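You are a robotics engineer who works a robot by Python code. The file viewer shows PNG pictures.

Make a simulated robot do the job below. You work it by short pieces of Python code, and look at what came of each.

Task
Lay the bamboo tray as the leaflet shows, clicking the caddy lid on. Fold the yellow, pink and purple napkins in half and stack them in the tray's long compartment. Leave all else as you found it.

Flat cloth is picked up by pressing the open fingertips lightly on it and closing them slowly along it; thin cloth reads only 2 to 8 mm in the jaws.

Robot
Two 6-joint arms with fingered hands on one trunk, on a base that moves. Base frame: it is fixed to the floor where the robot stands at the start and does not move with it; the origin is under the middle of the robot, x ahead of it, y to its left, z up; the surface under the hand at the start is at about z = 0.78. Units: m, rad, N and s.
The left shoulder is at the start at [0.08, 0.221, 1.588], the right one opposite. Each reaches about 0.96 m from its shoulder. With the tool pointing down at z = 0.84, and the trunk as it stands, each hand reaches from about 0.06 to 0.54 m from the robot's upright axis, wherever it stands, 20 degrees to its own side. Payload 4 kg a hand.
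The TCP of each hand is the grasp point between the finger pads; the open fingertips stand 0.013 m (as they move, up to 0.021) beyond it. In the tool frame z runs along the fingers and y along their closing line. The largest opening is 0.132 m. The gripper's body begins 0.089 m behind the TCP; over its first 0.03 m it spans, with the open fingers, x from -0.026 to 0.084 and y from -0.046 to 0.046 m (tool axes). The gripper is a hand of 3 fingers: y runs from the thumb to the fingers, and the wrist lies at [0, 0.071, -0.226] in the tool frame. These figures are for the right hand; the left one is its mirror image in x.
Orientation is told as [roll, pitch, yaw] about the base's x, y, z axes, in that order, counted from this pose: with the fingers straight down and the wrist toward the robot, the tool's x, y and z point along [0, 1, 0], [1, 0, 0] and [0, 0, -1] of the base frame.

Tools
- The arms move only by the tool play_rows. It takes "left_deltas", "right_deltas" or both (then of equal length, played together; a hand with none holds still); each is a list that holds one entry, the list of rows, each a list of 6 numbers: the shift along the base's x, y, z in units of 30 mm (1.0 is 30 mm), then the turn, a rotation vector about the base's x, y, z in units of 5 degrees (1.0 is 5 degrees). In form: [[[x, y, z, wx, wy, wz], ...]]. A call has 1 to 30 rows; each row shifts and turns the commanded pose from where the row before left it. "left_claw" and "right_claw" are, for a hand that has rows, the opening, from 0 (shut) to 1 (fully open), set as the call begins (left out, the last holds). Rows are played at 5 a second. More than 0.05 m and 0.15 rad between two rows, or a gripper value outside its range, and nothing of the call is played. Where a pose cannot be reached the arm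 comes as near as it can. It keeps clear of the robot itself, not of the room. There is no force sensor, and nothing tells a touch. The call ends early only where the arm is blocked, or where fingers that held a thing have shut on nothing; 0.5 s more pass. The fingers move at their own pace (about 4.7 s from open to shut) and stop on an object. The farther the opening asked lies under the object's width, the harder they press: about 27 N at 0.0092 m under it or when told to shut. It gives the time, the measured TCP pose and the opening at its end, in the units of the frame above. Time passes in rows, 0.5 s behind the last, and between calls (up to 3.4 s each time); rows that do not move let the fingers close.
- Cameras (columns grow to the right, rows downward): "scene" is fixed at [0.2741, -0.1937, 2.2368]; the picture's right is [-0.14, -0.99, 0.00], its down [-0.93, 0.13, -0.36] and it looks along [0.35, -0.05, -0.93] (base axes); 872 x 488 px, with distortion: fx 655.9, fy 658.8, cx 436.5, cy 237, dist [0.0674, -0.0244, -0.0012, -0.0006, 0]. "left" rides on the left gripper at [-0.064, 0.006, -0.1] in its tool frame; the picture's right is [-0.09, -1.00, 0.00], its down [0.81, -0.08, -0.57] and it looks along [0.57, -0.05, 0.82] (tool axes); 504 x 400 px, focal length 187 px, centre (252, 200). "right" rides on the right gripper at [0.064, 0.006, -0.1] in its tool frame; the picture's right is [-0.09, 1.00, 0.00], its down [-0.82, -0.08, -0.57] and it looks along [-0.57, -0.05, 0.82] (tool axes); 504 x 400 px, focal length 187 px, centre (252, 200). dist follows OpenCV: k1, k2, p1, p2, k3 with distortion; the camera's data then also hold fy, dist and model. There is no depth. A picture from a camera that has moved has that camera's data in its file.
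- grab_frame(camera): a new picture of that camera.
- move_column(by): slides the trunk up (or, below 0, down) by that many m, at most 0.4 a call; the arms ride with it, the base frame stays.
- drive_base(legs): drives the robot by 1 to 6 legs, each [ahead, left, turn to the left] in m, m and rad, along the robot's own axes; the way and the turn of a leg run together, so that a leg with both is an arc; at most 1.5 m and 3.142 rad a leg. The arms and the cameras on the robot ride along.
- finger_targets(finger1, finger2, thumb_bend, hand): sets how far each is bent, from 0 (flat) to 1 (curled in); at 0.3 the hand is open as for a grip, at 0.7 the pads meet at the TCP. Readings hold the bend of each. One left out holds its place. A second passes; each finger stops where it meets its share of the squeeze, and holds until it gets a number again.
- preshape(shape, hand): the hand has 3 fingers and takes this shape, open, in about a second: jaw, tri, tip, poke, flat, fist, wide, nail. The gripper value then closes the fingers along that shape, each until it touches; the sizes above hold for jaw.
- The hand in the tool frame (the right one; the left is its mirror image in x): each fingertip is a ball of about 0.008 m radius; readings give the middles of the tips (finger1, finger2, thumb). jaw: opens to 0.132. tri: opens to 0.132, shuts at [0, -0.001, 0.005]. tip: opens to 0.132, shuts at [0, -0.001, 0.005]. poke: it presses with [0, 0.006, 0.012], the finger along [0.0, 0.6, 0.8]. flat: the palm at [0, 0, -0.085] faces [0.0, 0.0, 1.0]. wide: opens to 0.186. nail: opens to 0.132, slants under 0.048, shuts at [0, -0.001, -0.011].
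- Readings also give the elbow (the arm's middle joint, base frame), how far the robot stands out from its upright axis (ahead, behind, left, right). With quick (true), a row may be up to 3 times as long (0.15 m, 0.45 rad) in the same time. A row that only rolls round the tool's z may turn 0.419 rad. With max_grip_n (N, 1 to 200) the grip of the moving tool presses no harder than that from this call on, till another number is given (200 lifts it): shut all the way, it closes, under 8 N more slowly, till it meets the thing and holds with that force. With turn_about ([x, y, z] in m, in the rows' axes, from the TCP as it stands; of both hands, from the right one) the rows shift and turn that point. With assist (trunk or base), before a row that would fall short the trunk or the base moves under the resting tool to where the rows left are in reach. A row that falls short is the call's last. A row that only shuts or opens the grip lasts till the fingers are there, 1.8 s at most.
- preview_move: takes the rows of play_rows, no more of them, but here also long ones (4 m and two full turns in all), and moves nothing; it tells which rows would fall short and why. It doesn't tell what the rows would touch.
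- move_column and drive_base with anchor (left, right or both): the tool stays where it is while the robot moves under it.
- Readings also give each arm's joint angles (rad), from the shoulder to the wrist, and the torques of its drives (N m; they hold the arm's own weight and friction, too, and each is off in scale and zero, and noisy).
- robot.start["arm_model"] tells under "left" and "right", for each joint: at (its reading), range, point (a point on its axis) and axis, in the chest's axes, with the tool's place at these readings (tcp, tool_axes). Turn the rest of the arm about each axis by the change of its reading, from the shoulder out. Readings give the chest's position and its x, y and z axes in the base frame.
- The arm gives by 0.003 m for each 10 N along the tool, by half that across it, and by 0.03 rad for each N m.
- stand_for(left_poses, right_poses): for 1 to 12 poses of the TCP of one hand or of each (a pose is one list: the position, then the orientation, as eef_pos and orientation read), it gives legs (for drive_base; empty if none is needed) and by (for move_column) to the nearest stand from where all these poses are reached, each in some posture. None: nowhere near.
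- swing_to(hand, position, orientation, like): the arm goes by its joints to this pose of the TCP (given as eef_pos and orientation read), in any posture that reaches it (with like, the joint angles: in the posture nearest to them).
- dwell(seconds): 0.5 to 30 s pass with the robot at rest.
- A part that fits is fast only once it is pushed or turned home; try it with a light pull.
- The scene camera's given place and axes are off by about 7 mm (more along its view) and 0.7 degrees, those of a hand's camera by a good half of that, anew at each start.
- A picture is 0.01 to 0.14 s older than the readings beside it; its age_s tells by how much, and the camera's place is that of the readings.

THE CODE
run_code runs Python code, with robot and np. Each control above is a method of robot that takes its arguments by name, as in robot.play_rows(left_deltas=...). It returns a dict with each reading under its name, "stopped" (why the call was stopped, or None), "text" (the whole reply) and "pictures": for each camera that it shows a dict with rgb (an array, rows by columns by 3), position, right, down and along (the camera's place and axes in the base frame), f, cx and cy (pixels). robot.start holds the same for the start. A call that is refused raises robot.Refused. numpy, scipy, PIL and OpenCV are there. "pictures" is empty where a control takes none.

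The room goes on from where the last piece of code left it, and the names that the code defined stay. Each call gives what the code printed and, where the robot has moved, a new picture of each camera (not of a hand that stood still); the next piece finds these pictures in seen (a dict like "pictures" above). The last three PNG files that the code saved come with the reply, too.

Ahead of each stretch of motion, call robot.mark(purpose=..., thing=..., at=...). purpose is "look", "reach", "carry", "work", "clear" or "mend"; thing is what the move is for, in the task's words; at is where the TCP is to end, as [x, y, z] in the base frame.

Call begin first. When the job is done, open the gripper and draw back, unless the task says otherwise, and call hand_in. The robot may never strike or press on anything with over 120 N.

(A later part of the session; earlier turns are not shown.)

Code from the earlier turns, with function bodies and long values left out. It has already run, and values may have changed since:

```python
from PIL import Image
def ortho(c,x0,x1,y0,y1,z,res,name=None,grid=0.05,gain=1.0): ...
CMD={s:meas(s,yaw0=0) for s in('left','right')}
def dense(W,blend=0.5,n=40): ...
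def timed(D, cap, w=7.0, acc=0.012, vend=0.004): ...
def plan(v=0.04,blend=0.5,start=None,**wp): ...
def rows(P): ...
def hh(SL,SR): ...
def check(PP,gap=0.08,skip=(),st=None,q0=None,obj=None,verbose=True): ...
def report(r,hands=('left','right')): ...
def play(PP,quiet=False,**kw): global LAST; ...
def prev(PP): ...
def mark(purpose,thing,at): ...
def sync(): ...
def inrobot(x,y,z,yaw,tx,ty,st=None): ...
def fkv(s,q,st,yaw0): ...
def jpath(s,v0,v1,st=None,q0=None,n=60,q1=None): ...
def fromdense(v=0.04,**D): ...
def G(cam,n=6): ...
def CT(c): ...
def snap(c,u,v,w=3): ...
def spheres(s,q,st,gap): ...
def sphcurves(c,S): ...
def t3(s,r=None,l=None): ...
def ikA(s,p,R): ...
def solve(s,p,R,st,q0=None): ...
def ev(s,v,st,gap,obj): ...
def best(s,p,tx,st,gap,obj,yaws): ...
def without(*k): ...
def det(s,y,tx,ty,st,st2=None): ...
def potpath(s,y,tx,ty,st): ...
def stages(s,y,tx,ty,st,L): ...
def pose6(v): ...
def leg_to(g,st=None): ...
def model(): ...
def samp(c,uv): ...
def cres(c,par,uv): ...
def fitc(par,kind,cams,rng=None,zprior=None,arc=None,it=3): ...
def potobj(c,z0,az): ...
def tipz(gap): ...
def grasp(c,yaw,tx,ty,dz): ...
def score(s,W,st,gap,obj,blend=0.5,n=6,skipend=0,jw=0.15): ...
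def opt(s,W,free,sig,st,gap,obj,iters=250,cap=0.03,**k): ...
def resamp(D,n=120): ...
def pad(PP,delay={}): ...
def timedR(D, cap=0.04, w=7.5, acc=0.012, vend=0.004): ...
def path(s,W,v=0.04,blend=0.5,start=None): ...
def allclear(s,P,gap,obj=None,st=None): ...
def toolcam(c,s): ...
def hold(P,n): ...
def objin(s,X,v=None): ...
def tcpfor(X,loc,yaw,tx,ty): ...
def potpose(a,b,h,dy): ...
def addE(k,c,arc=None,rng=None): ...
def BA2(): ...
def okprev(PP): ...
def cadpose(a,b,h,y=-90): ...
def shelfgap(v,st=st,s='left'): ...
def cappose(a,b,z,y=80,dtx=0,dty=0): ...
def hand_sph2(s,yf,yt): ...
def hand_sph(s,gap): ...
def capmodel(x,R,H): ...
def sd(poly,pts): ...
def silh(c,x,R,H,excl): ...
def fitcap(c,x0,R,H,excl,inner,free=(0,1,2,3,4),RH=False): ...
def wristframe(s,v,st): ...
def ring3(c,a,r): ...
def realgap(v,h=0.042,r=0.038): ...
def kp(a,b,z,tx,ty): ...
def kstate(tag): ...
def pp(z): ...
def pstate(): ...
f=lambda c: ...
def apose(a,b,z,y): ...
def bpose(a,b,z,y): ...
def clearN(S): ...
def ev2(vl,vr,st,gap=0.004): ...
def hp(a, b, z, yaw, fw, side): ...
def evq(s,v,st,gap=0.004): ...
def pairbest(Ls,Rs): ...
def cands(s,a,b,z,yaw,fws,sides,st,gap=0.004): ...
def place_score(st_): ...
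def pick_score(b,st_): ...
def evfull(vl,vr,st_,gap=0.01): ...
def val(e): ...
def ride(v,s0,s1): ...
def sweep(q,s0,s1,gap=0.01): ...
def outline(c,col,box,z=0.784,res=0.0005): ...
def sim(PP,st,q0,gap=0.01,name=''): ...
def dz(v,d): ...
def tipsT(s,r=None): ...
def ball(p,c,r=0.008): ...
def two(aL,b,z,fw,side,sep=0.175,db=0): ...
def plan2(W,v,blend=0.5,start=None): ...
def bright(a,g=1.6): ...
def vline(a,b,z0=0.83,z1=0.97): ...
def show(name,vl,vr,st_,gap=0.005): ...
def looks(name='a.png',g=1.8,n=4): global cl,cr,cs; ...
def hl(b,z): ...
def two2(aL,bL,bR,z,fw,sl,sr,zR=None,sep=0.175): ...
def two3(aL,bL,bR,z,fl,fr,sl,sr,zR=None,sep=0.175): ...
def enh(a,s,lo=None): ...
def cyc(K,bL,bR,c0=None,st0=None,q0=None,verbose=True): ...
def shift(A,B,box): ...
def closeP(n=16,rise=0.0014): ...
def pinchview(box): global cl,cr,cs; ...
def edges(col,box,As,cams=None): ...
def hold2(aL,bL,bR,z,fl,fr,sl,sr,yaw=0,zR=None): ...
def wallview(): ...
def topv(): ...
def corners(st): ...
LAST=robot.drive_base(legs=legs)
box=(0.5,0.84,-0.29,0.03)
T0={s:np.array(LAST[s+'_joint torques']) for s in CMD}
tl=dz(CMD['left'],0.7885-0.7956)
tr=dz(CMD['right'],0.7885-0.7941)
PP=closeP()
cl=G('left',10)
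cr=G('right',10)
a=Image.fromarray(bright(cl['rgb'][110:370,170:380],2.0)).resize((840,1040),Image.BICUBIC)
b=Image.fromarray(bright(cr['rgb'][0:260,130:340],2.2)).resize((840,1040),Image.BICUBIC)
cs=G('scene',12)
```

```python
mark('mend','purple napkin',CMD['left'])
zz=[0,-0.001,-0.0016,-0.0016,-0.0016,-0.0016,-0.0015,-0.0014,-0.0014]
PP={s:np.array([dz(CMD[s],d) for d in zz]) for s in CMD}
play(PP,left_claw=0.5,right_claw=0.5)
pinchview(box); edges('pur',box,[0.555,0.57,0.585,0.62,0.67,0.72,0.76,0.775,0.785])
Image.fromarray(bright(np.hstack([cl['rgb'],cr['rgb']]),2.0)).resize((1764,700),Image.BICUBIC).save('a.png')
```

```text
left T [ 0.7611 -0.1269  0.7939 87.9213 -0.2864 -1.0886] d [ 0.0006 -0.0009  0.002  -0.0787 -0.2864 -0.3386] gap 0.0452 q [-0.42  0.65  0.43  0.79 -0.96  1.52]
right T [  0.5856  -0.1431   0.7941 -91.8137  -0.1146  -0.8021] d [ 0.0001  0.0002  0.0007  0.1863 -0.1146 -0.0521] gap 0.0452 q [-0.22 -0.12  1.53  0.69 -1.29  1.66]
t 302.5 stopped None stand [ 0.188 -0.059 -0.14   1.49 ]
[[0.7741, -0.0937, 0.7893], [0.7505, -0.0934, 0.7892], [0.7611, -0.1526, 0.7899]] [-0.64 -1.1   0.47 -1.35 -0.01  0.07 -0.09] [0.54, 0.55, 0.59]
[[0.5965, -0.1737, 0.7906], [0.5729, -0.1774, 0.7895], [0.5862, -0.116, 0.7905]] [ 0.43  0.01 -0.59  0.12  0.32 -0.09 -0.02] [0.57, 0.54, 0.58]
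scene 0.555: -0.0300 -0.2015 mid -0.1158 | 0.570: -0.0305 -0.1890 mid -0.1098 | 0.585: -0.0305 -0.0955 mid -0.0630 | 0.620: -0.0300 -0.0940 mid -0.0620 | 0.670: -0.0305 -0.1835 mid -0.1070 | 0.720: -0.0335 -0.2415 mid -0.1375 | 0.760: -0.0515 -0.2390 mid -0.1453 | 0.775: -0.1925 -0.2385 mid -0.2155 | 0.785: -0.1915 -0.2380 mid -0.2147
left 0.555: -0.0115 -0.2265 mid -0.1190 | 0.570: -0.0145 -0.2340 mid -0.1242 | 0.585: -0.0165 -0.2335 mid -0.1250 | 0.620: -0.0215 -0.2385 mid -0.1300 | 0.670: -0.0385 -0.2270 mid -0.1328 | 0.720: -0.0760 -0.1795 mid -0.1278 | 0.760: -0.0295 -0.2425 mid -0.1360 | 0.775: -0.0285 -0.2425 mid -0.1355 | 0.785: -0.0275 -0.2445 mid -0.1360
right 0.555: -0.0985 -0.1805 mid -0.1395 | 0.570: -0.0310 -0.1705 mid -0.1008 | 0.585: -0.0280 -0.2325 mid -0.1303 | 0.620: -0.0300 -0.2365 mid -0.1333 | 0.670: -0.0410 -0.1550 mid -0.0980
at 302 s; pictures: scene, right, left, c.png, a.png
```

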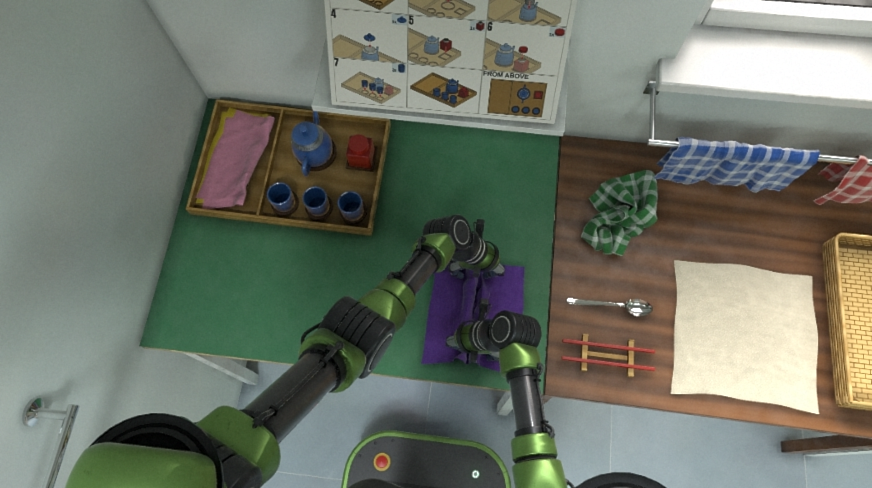

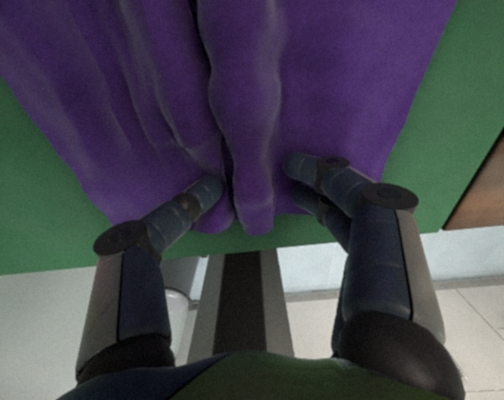

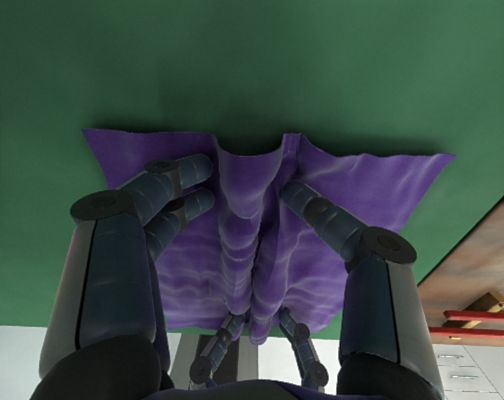

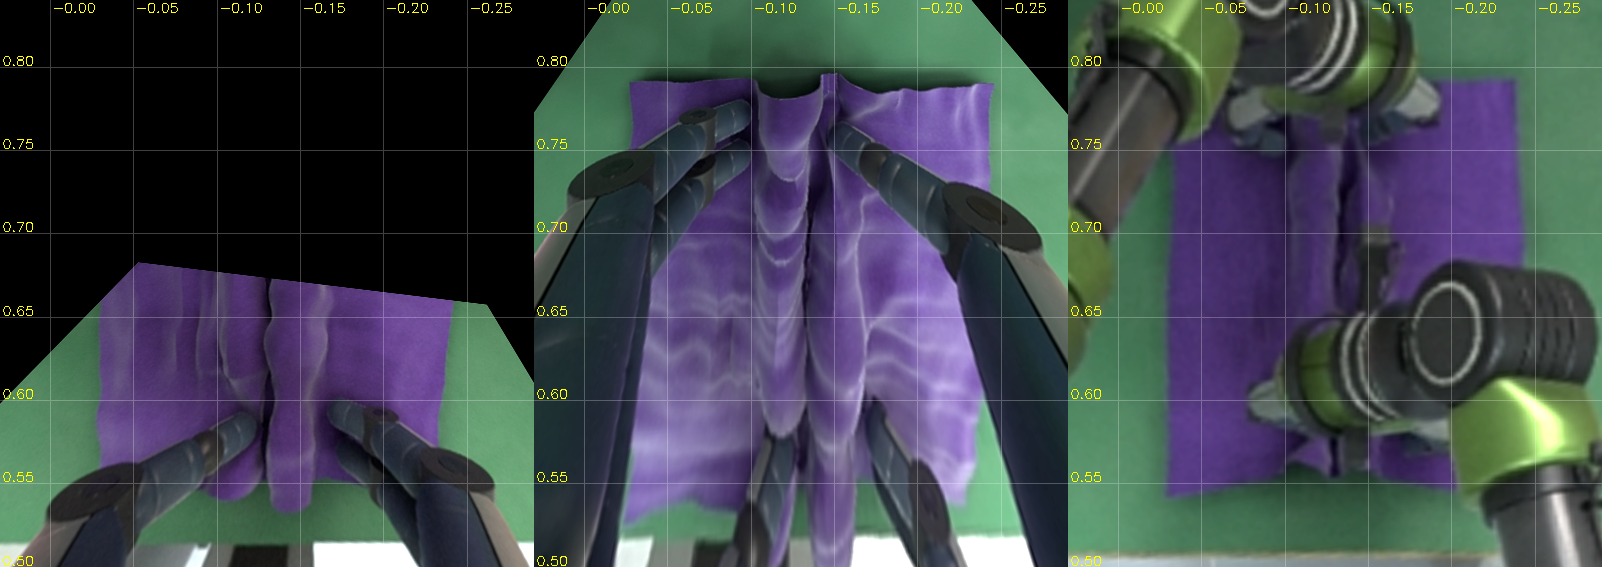

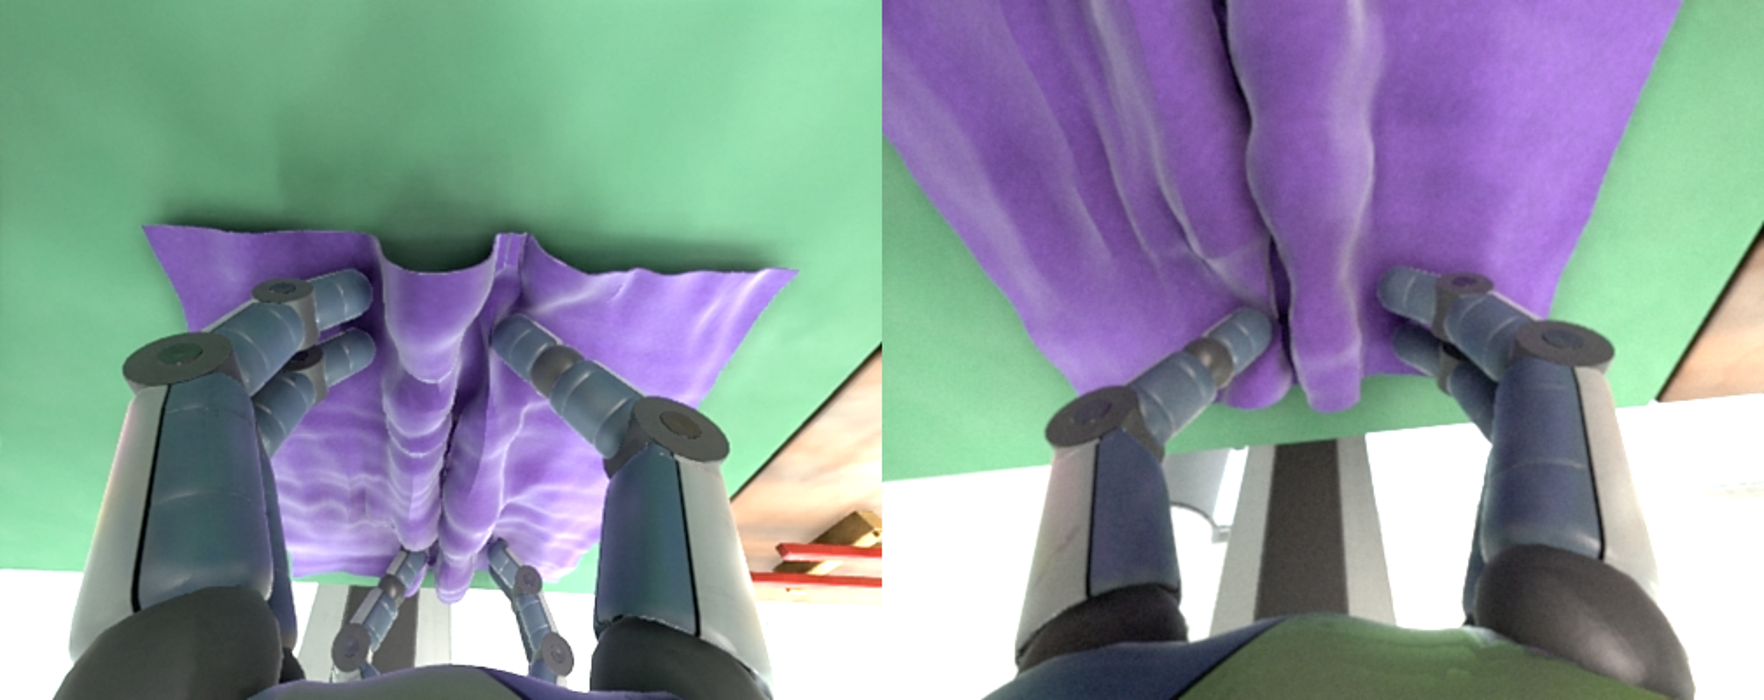

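```python
r=robot.grab_frame(camera='left'); print([k for k in r.keys()][:40])
if 'left_finger_gap' in r: LAST=r; report(r)
pinchview(box); edges('pur',box,[0.555,0.57,0.585,0.62,0.67,0.72,0.76,0.775,0.785])
Image.fromarray(bright(np.hstack([cl['rgb'],cr['rgb']]),2.0)).resize((1764,700),Image.BICUBIC).save('a.png')
```

```text
['stopped', 'text', 'taken', 'pictures']
[[0.7741, -0.0937, 0.7893], [0.7505, -0.0934, 0.7892], [0.7611, -0.1526, 0.7899]] [-0.64 -1.1   0.47 -1.35 -0.01  0.07 -0.09] [0.54, 0.55, 0.59]
[[0.5965, -0.1737, 0.7906], [0.5729, -0.1774, 0.7895], [0.5862, -0.116, 0.7905]] [ 0.43  0.01 -0.59  0.12  0.32 -0.09 -0.02] [0.57, 0.54, 0.58]
scene 0.555: -0.0300 -0.2015 mid -0.1158 | 0.570: -0.0305 -0.1885 mid -0.1095 | 0.585: -0.0305 -0.0965 mid -0.0635 | 0.620: -0.0305 -0.0940 mid -0.0622 | 0.670: -0.0305 -0.1835 mid -0.1070 | 0.720: -0.0335 -0.2415 mid -0.1375 | 0.760: -0.0515 -0.2390 mid -0.1453 | 0.775: -0.1925 -0.2385 mid -0.2155 | 0.785: -0.1920 -0.2380 mid -0.2150
left 0.555: -0.0105 -0.2265 mid -0.1185 | 0.570: -0.0145 -0.2340 mid -0.1242 | 0.585: -0.0160 -0.2335 mid -0.1247 | 0.620: -0.0225 -0.2385 mid -0.1305 | 0.670: -0.0385 -0.2275 mid -0.1330 | 0.720: -0.0760 -0.1795 mid -0.1278 | 0.760: -0.0295 -0.2425 mid -0.1360 | 0.775: -0.0285 -0.2425 mid -0.1355 | 0.785: -0.0275 -0.2445 mid -0.1360
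right 0.555: -0.0985 -0.1805 mid -0.1395 | 0.570: -0.0310 -0.1700 mid -0.1005 | 0.585: -0.0280 -0.2325 mid -0.1303 | 0.620: -0.0300 -0.2365 mid -0.1333 | 0.670: -0.0405 -0.1550 mid -0.0978
at 302 s; pictures: c.png, a.png
```

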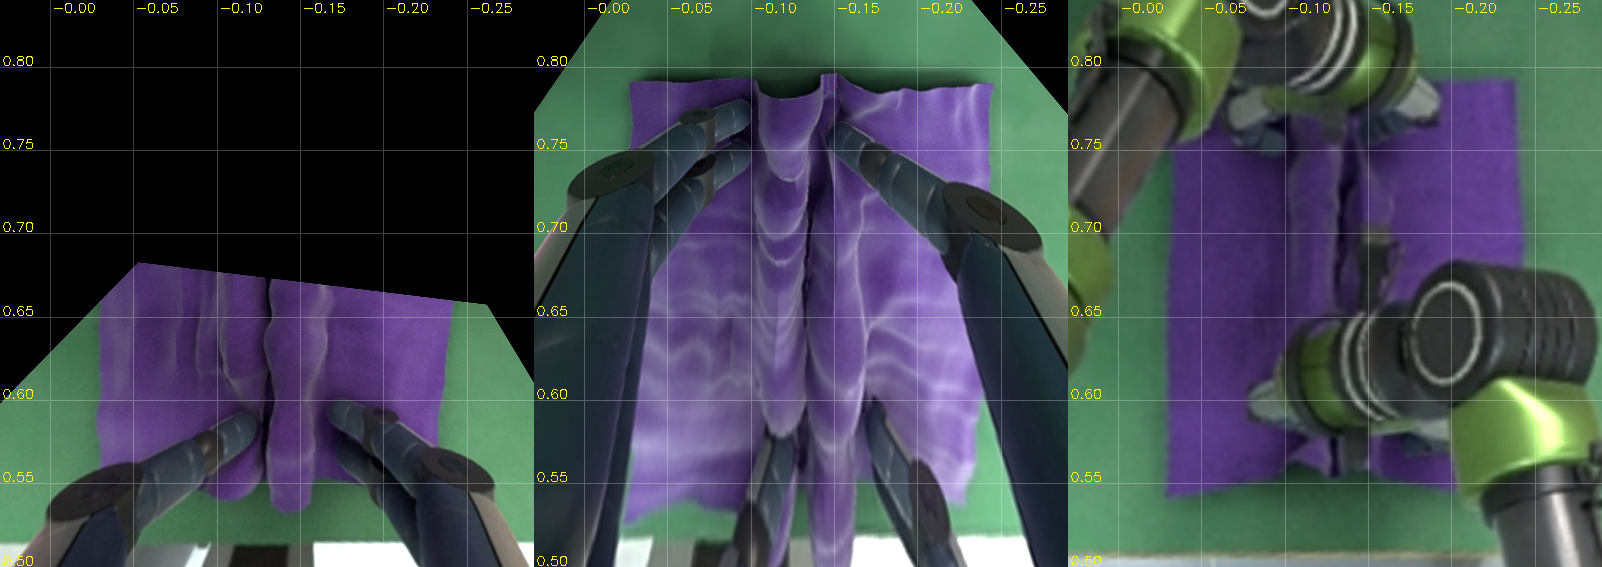

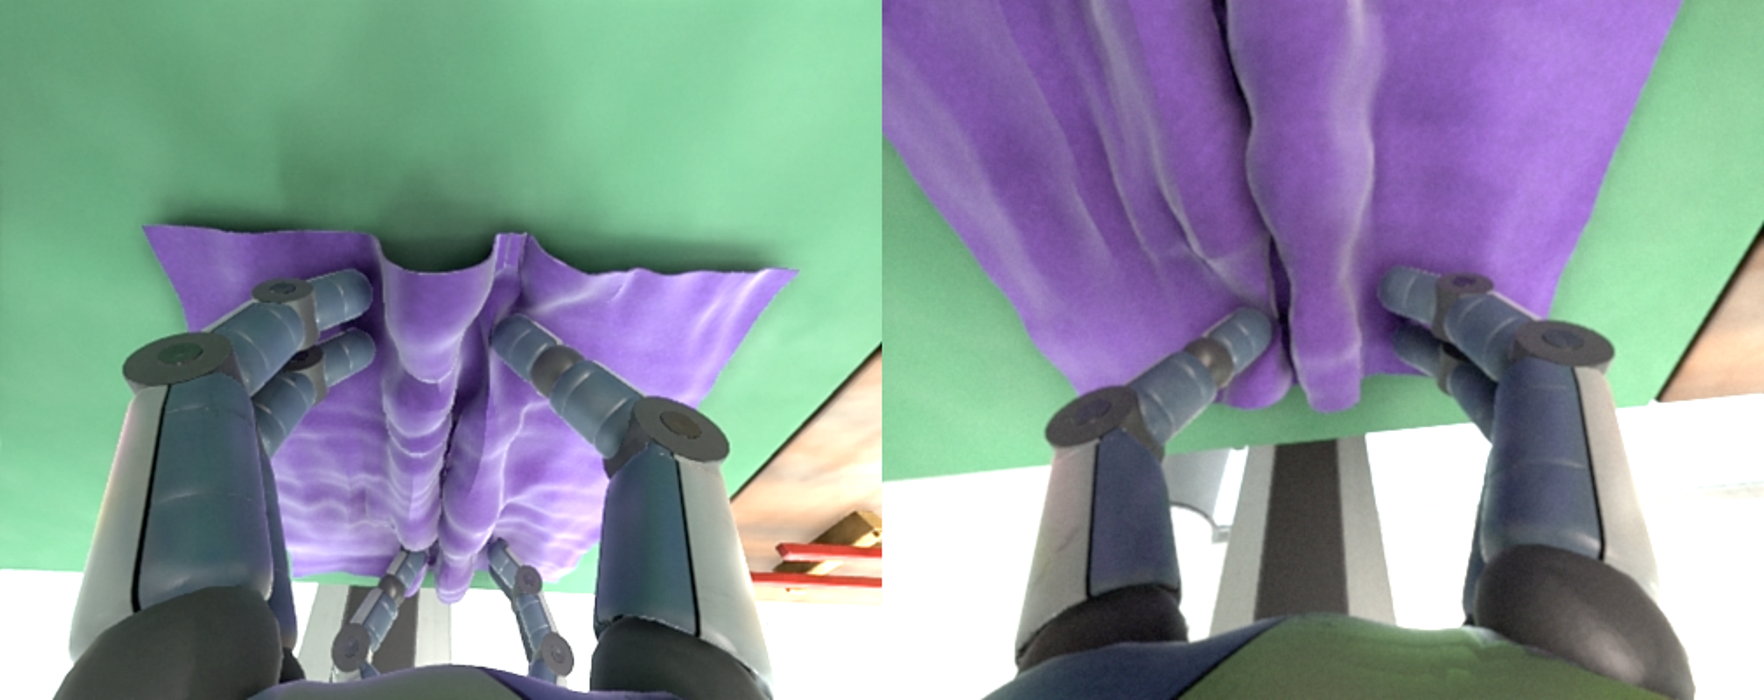

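```python
mark('mend','purple napkin',CMD['left'])
zz=np.r_[0,np.linspace(0.0002,0.0004,11)]
PP={s:np.array([dz(CMD[s],d) for d in zz]) for s in CMD}
play(PP,left_claw=0.68,right_claw=0.68)
pinchview(box); edges('pur',box,[0.555,0.57,0.585,0.62,0.67,0.72,0.76,0.775,0.785])
Image.fromarray(bright(np.hstack([cl['rgb'],cr['rgb']]),2.0)).resize((1764,700),Image.BICUBIC).save('a.png')
```

```text
left T [ 0.7608 -0.1276  0.7941 87.922  -0.2865 -0.8021] d [ 0.0003 -0.0016  0.0018 -0.078  -0.2865 -0.0521] gap 0.0788 q [-0.42  0.65  0.44  0.8  -0.96  1.52]
right T [  0.5855  -0.1429   0.7944 -91.8134  -0.1146  -0.573 ] d [ 0.      0.0004  0.0006  0.1866 -0.1146  0.177 ] gap 0.0616 q [-0.21 -0.12  1.53  0.7  -1.29  1.66]
t 305.4 stopped None stand [ 0.188 -0.059 -0.14   1.49 ]
[[0.7746, -0.0814, 0.789], [0.7508, -0.0834, 0.79], [0.7592, -0.1789, 0.7891]] [-0.17 -2.03 -0.07 -2.86 -0.48  0.09  0.01] [0.47, 0.48, 0.45]
[[0.5966, -0.1833, 0.7899], [0.5729, -0.1792, 0.7898], [0.5864, -0.102, 0.79]] [ 0.74 -1.55 -0.2  -1.29 -0.35 -0.28 -0.09] [0.51, 0.53, 0.51]
scene 0.555: -0.0145 -0.2015 mid -0.1080 | 0.570: -0.0165 -0.1900 mid -0.1033 | 0.585: -0.0170 -0.0905 mid -0.0537 | 0.620: -0.0190 -0.0940 mid -0.0565 | 0.670: -0.0225 -0.1840 mid -0.1032 | 0.720: -0.0280 -0.2545 mid -0.1413 | 0.760: -0.0510 -0.2540 mid -0.1525 | 0.775: -0.2015 -0.2535 mid -0.2275 | 0.785: -0.2025 -0.2515 mid -0.2270
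left 0.555: -0.0075 -0.2360 mid -0.1218 | 0.570: -0.0115 -0.2710 mid -0.1413 | 0.585: -0.0115 -0.2680 mid -0.1398 | 0.620: -0.0170 -0.2595 mid -0.1382 | 0.670: -0.0250 -0.2505 mid -0.1378 | 0.720: -0.0660 -0.2570 mid -0.1615 | 0.760: -0.0255 -0.2600 mid -0.1428 | 0.775: -0.0270 -0.2575 mid -0.1423 | 0.785: -0.0260 -0.2535 mid -0.1398
right 0.555: -0.0125 -0.1825 mid -0.0975 | 0.570: -0.0165 -0.2425 mid -0.1295 | 0.585: -0.0150 -0.2440 mid -0.1295 | 0.620: -0.0190 -0.2500 mid -0.1345 | 0.670: -0.0395 -0.1560 mid -0.0978
at 305 s; pictures: scene, right, left, c.png, a.png
```

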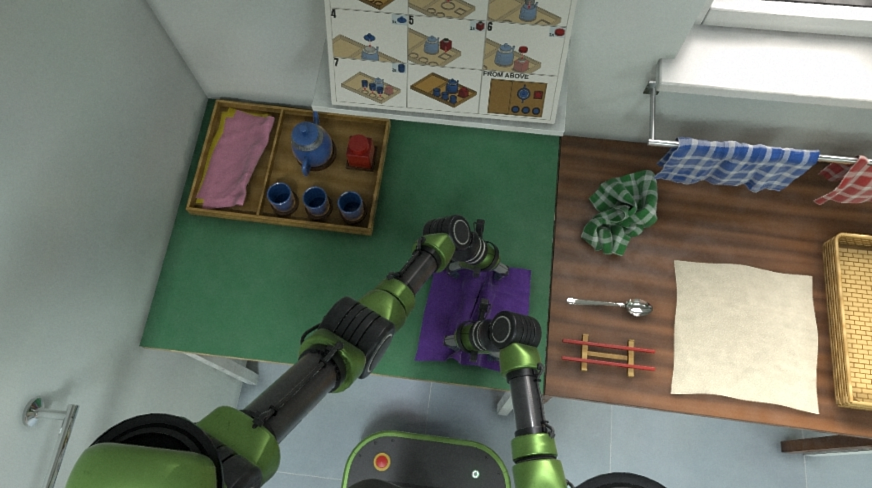

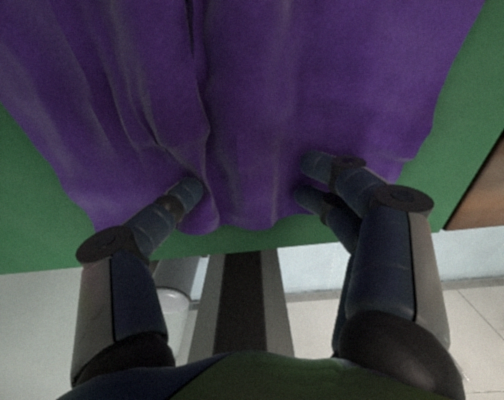

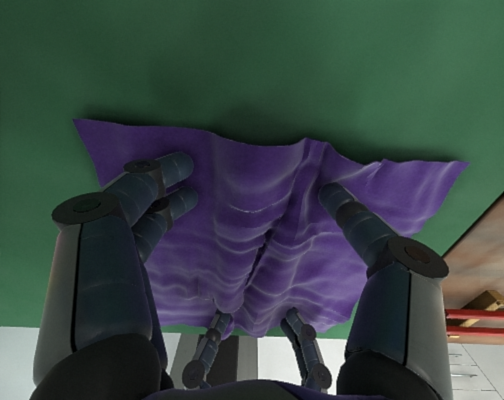

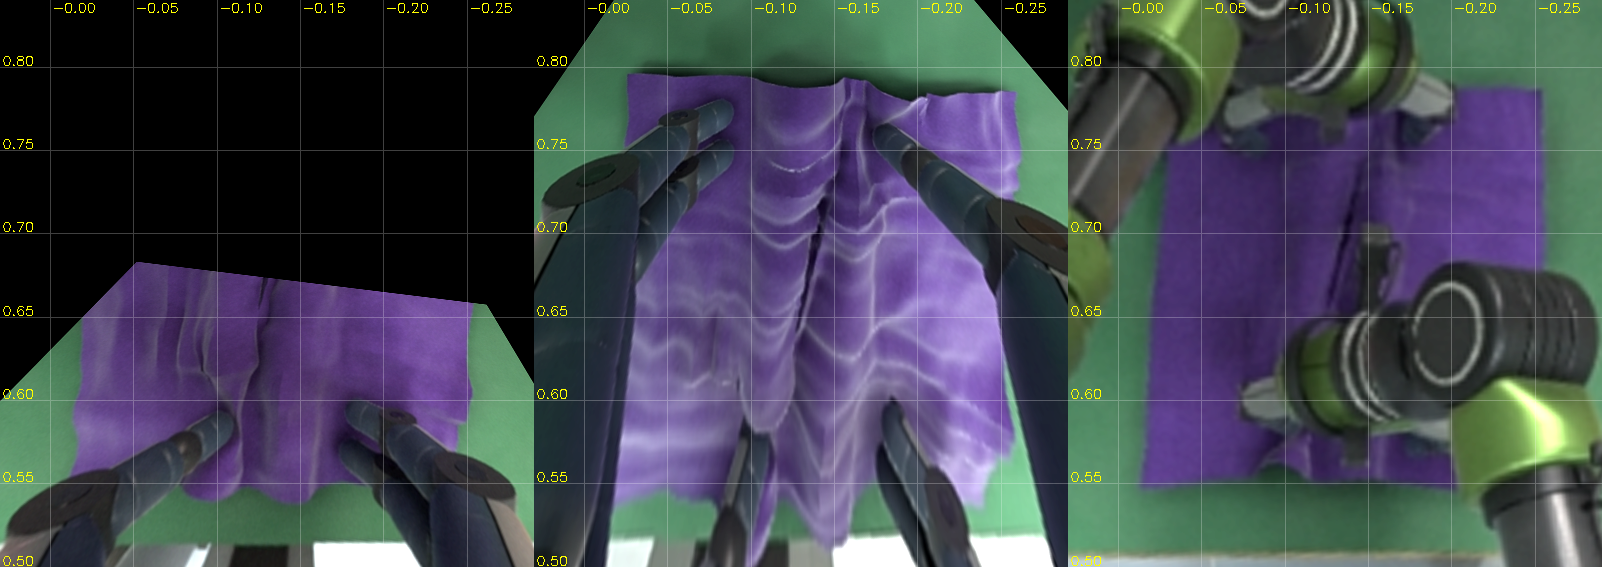

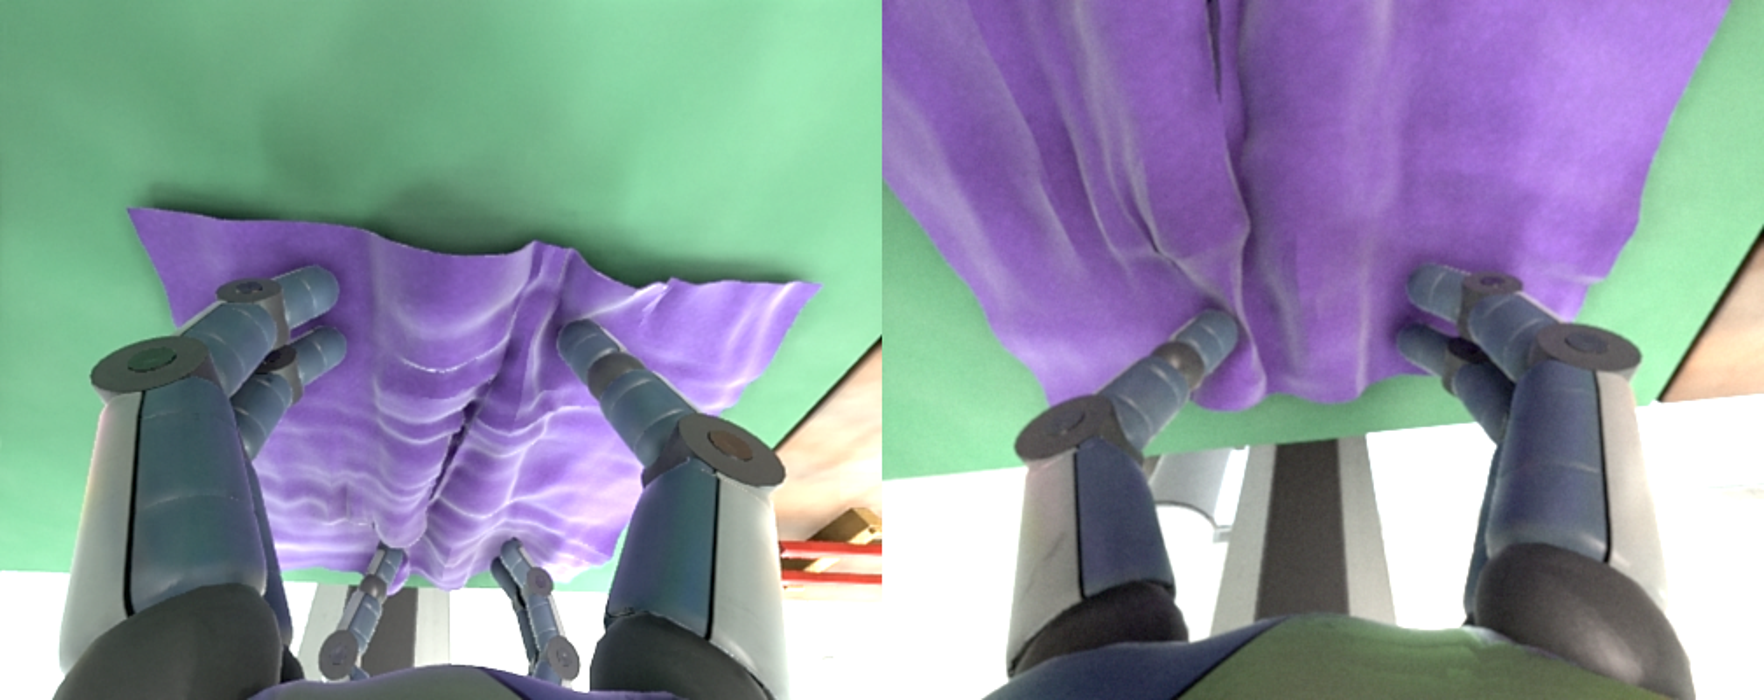

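```python
mark('mend','purple napkin',CMD['left'])
zz={'left':np.r_[0,np.linspace(0.0001,0.0002,12)],'right':np.r_[0,np.linspace(0.0002,0.0003,12)]}
PP={s:np.array([dz(CMD[s],d) for d in zz[s]]) for s in CMD}
play(PP,left_claw=0.85,right_claw=0.8,max_grip_n=25)
pinchview(box); edges('pur',box,[0.555,0.57,0.585,0.62,0.67,0.72,0.76,0.775,0.785])
Image.fromarray(bright(np.hstack([cl['rgb'],cr['rgb']]),2.0)).resize((1764,700),Image.BICUBIC).save('a.png')
```

```text
left T [ 0.7606 -0.1274  0.7935 87.923  -0.1719 -0.6876] d [ 0.0001 -0.0014  0.001  -0.077  -0.1719  0.0624] gap 0.1116 q [-0.42  0.65  0.43  0.8  -0.96  1.52]
right T [  0.5856  -0.1432   0.7938 -91.8134  -0.1146  -0.573 ] d [ 0.0001  0.0001 -0.0003  0.1866 -0.1146  0.177 ] gap 0.1044 q [-0.21 -0.12  1.53  0.7  -1.29  1.66]
t 308.8 stopped None stand [ 0.189 -0.059 -0.14   1.49 ]
[[0.7753, -0.0623, 0.7887], [0.7505, -0.0634, 0.7887], [0.7582, -0.193, 0.7889]] [ 0.68 -1.32  0.15 -1.9  -0.38  0.04 -0.07] [0.36, 0.36, 0.36]
[[0.5957, -0.2054, 0.7896], [0.5716, -0.2039, 0.7894], [0.5876, -0.0816, 0.7892]] [ 0.47  0.15 -0.15 -0.26  0.04 -0.2   0.11] [0.38, 0.38, 0.39]
scene 0.555: -0.0790 -0.2015 mid -0.1403 | 0.570: 0.0045 -0.1980 mid -0.0968 | 0.585: 0.0010 -0.1155 mid -0.0572 | 0.620: -0.0055 -0.0945 mid -0.0500 | 0.670: -0.0125 -0.1845 mid -0.0985 | 0.720: -0.0225 -0.2630 mid -0.1428 | 0.760: -0.0675 -0.2665 mid -0.1670 | 0.775: -0.1540 -0.2675 mid -0.2107 | 0.785: -0.2035 -0.2150 mid -0.2092
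left 0.555: -0.0030 -0.2760 mid -0.1395 | 0.570: -0.0025 -0.2725 mid -0.1375 | 0.585: -0.0050 -0.2685 mid -0.1367 | 0.620: -0.0090 -0.2605 mid -0.1347 | 0.670: -0.0155 -0.2535 mid -0.1345 | 0.720: -0.0485 -0.2665 mid -0.1575 | 0.760: -0.0640 -0.2705 mid -0.1672 | 0.775: -0.0235 -0.2730 mid -0.1483 | 0.785: -0.0235 -0.2135 mid -0.1185
right 0.555: 0.0130 -0.2070 mid -0.0970 | 0.570: 0.0070 -0.1980 mid -0.0955 | 0.585: 0.0010 -0.2445 mid -0.1218 | 0.620: -0.0050 -0.2515 mid -0.1283 | 0.670: -0.0405 -0.1545 mid -0.0975
at 309 s; pictures: scene, right, left, c.png, a.png
```

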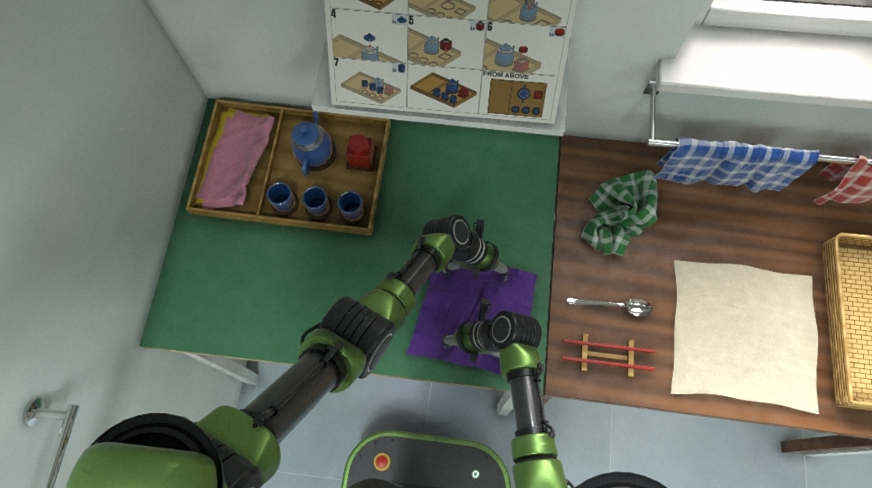

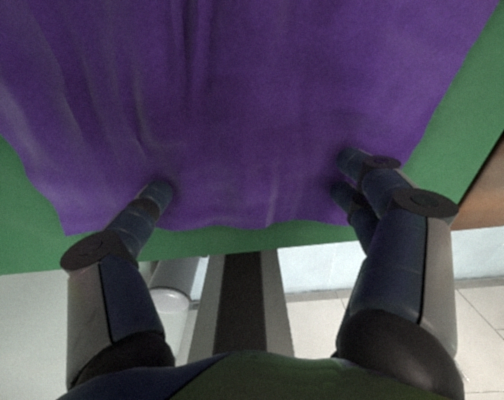

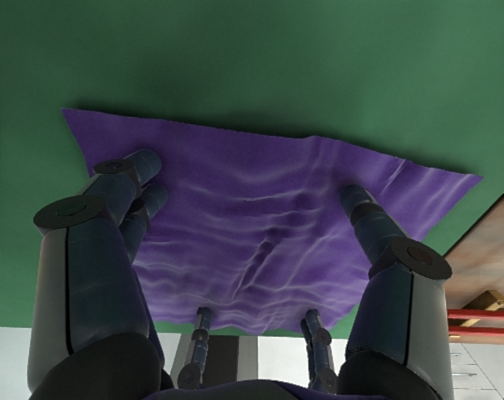

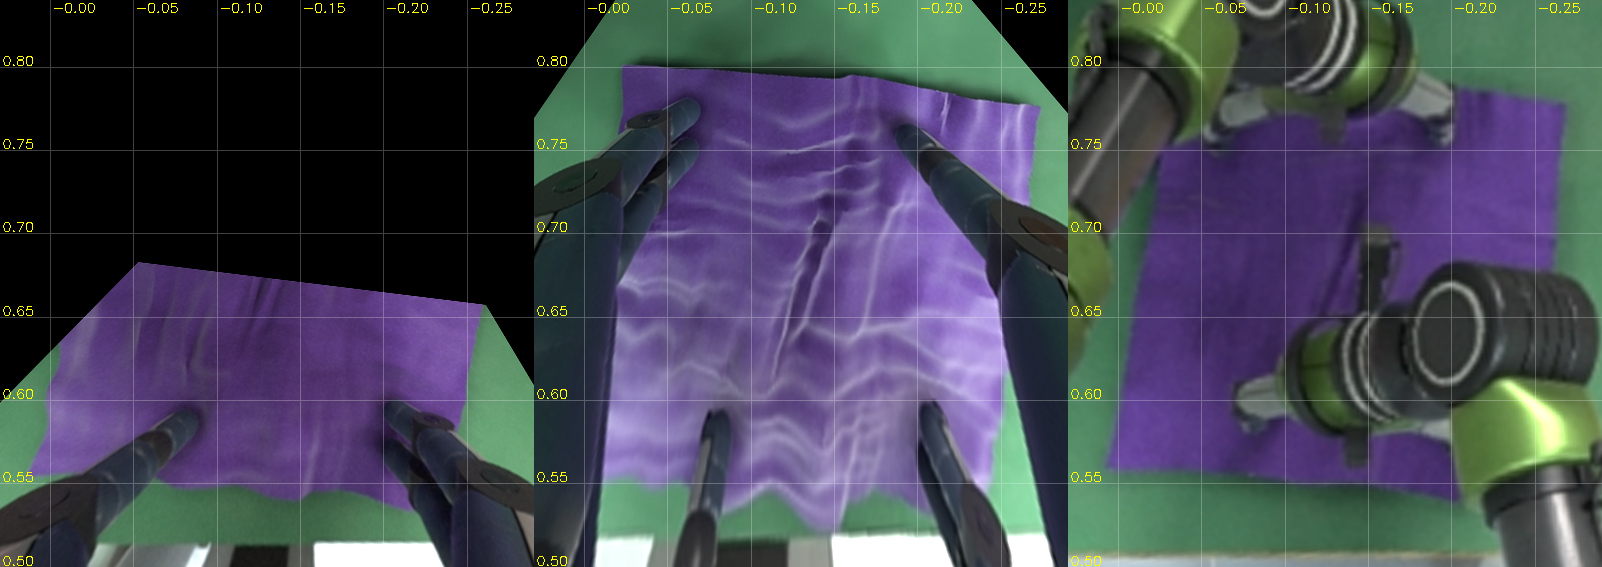

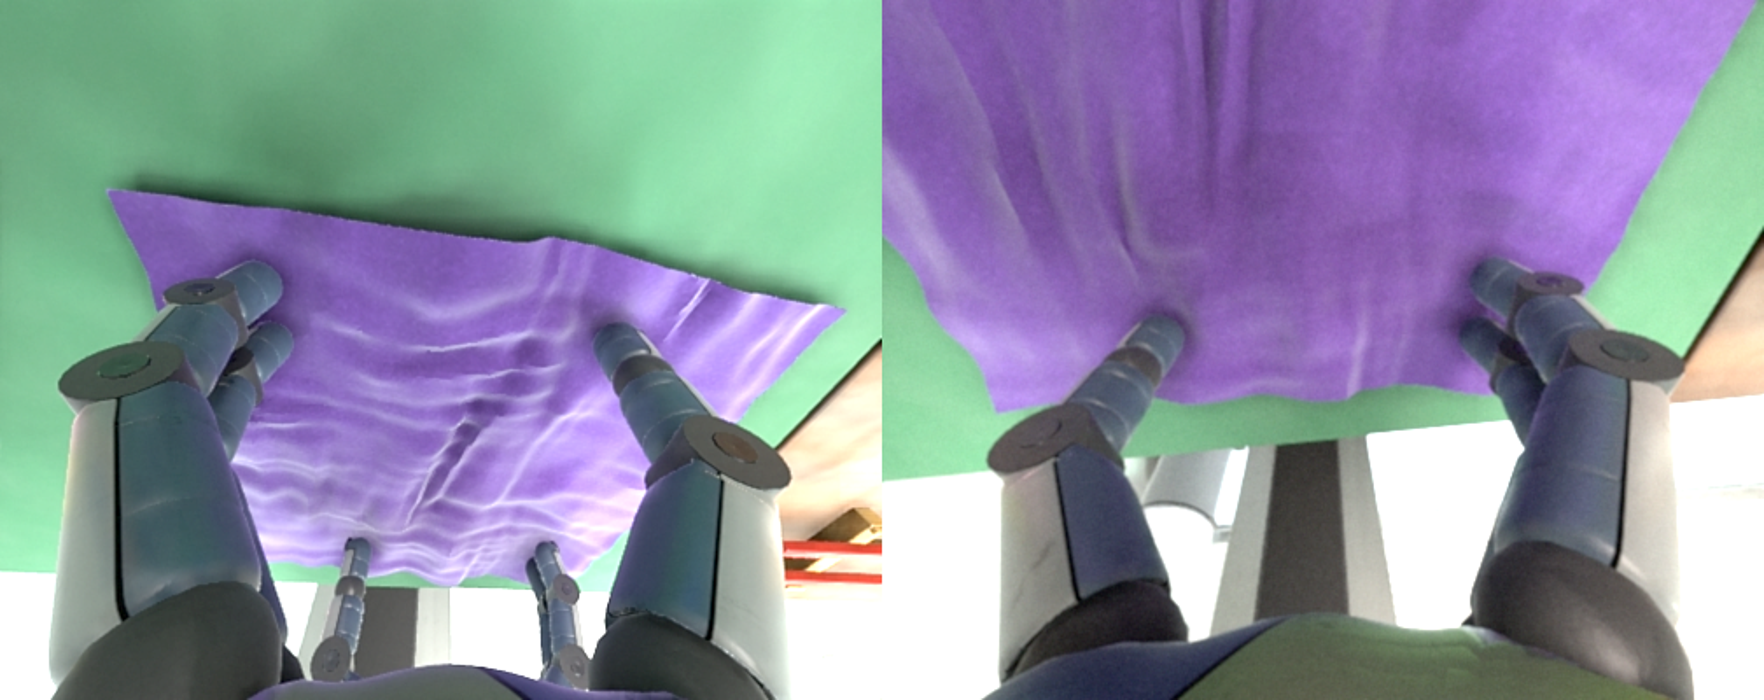

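```python
gl2=np.array([0.756,-0.139,0.799,82.8,0,-0.75]); gr2=np.array([0.582,-0.1235,0.799,-97.5,0,-0.75])
mark('mend','purple napkin',gl2)
PP={s:np.array([dz(CMD[s],d) for d in (0,0.003,0.0065)]) for s in CMD}
play(PP,quiet=True)
PP={s:np.array([CMD[s]+(g-CMD[s])*(3*t*t-2*t**3) for t in np.linspace(0,1,11)]) for s,g in (('left',gl2),('right',gr2))}
play(PP,left_claw=0.46,right_claw=0.46)
T0={s:np.array(LAST[s+'_joint torques']) for s in CMD}
pinchview(box); edges('pur',box,[0.555,0.57,0.585,0.62,0.67,0.72,0.755,0.77,0.785])
Image.fromarray(bright(np.hstack([cl['rgb'],cr['rgb']]),2.0)).resize((1764,700),Image.BICUBIC).save('a.png')
```

```text
left T [ 0.7559 -0.1404  0.7998 82.7111  0.1146 -1.0313] d [-0.0001 -0.0014  0.0008 -0.0889  0.1146 -0.2813] gap 0.0604 q [-0.44  0.69  0.38  0.79 -1.    1.46]
right T [  0.5824  -0.1238   0.7991 -97.1997  -0.1719  -0.6876] d [ 0.0004 -0.0003  0.0001  0.3003 -0.1719  0.0624] gap 0.06 q [-0.28 -0.14  1.57  0.67 -1.2   1.8 ]
t 312.2 stopped None stand [ 0.189 -0.059 -0.14   1.49 ]
[[0.7729, -0.1044, 0.7958], [0.7496, -0.1016, 0.7953], [0.7506, -0.1794, 0.7951]] [0. 0. 0. 0. 0. 0. 0.] [0.52, 0.52, 0.51]
[[0.5905, -0.1628, 0.7944], [0.5665, -0.1599, 0.7944], [0.5875, -0.0854, 0.7942]] [0. 0. 0. 0. 0. 0. 0.] [0.52, 0.52, 0.52]
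scene 0.555: -0.0820 -0.1805 mid -0.1313 | 0.570: 0.0040 -0.1545 mid -0.0752 | 0.585: 0.0005 -0.0805 mid -0.0400 | 0.620: -0.0055 -0.0730 mid -0.0393 | 0.670: -0.0120 -0.2585 mid -0.1352 | 0.720: -0.0210 -0.2625 mid -0.1417 | 0.755: -0.0370 -0.2650 mid -0.1510 | 0.770: -0.1055 -0.2670 mid -0.1863 | 0.785: -0.2025 -0.2105 mid -0.2065
left 0.555: 0.0025 -0.2625 mid -0.1300 | 0.570: -0.0020 -0.2610 mid -0.1315 | 0.585: -0.0055 -0.2590 mid -0.1323 | 0.620: -0.0155 -0.2515 mid -0.1335 | 0.670: -0.0295 -0.2325 mid -0.1310 | 0.720: -0.0810 -0.2655 mid -0.1732 | 0.755: -0.0195 -0.2685 mid -0.1440 | 0.770: -0.0220 -0.2705 mid -0.1462 | 0.785: -0.0230 -0.2040 mid -0.1135
right 0.555: -0.0630 -0.2400 mid -0.1515 | 0.570: 0.0060 -0.2430 mid -0.1185 | 0.585: 0.0005 -0.2450 mid -0.1223 | 0.620: -0.0055 -0.2515 mid -0.1285 | 0.670: -0.0155 -0.1265 mid -0.0710
at 312 s; pictures: scene, right, left, c.png, a.png
```

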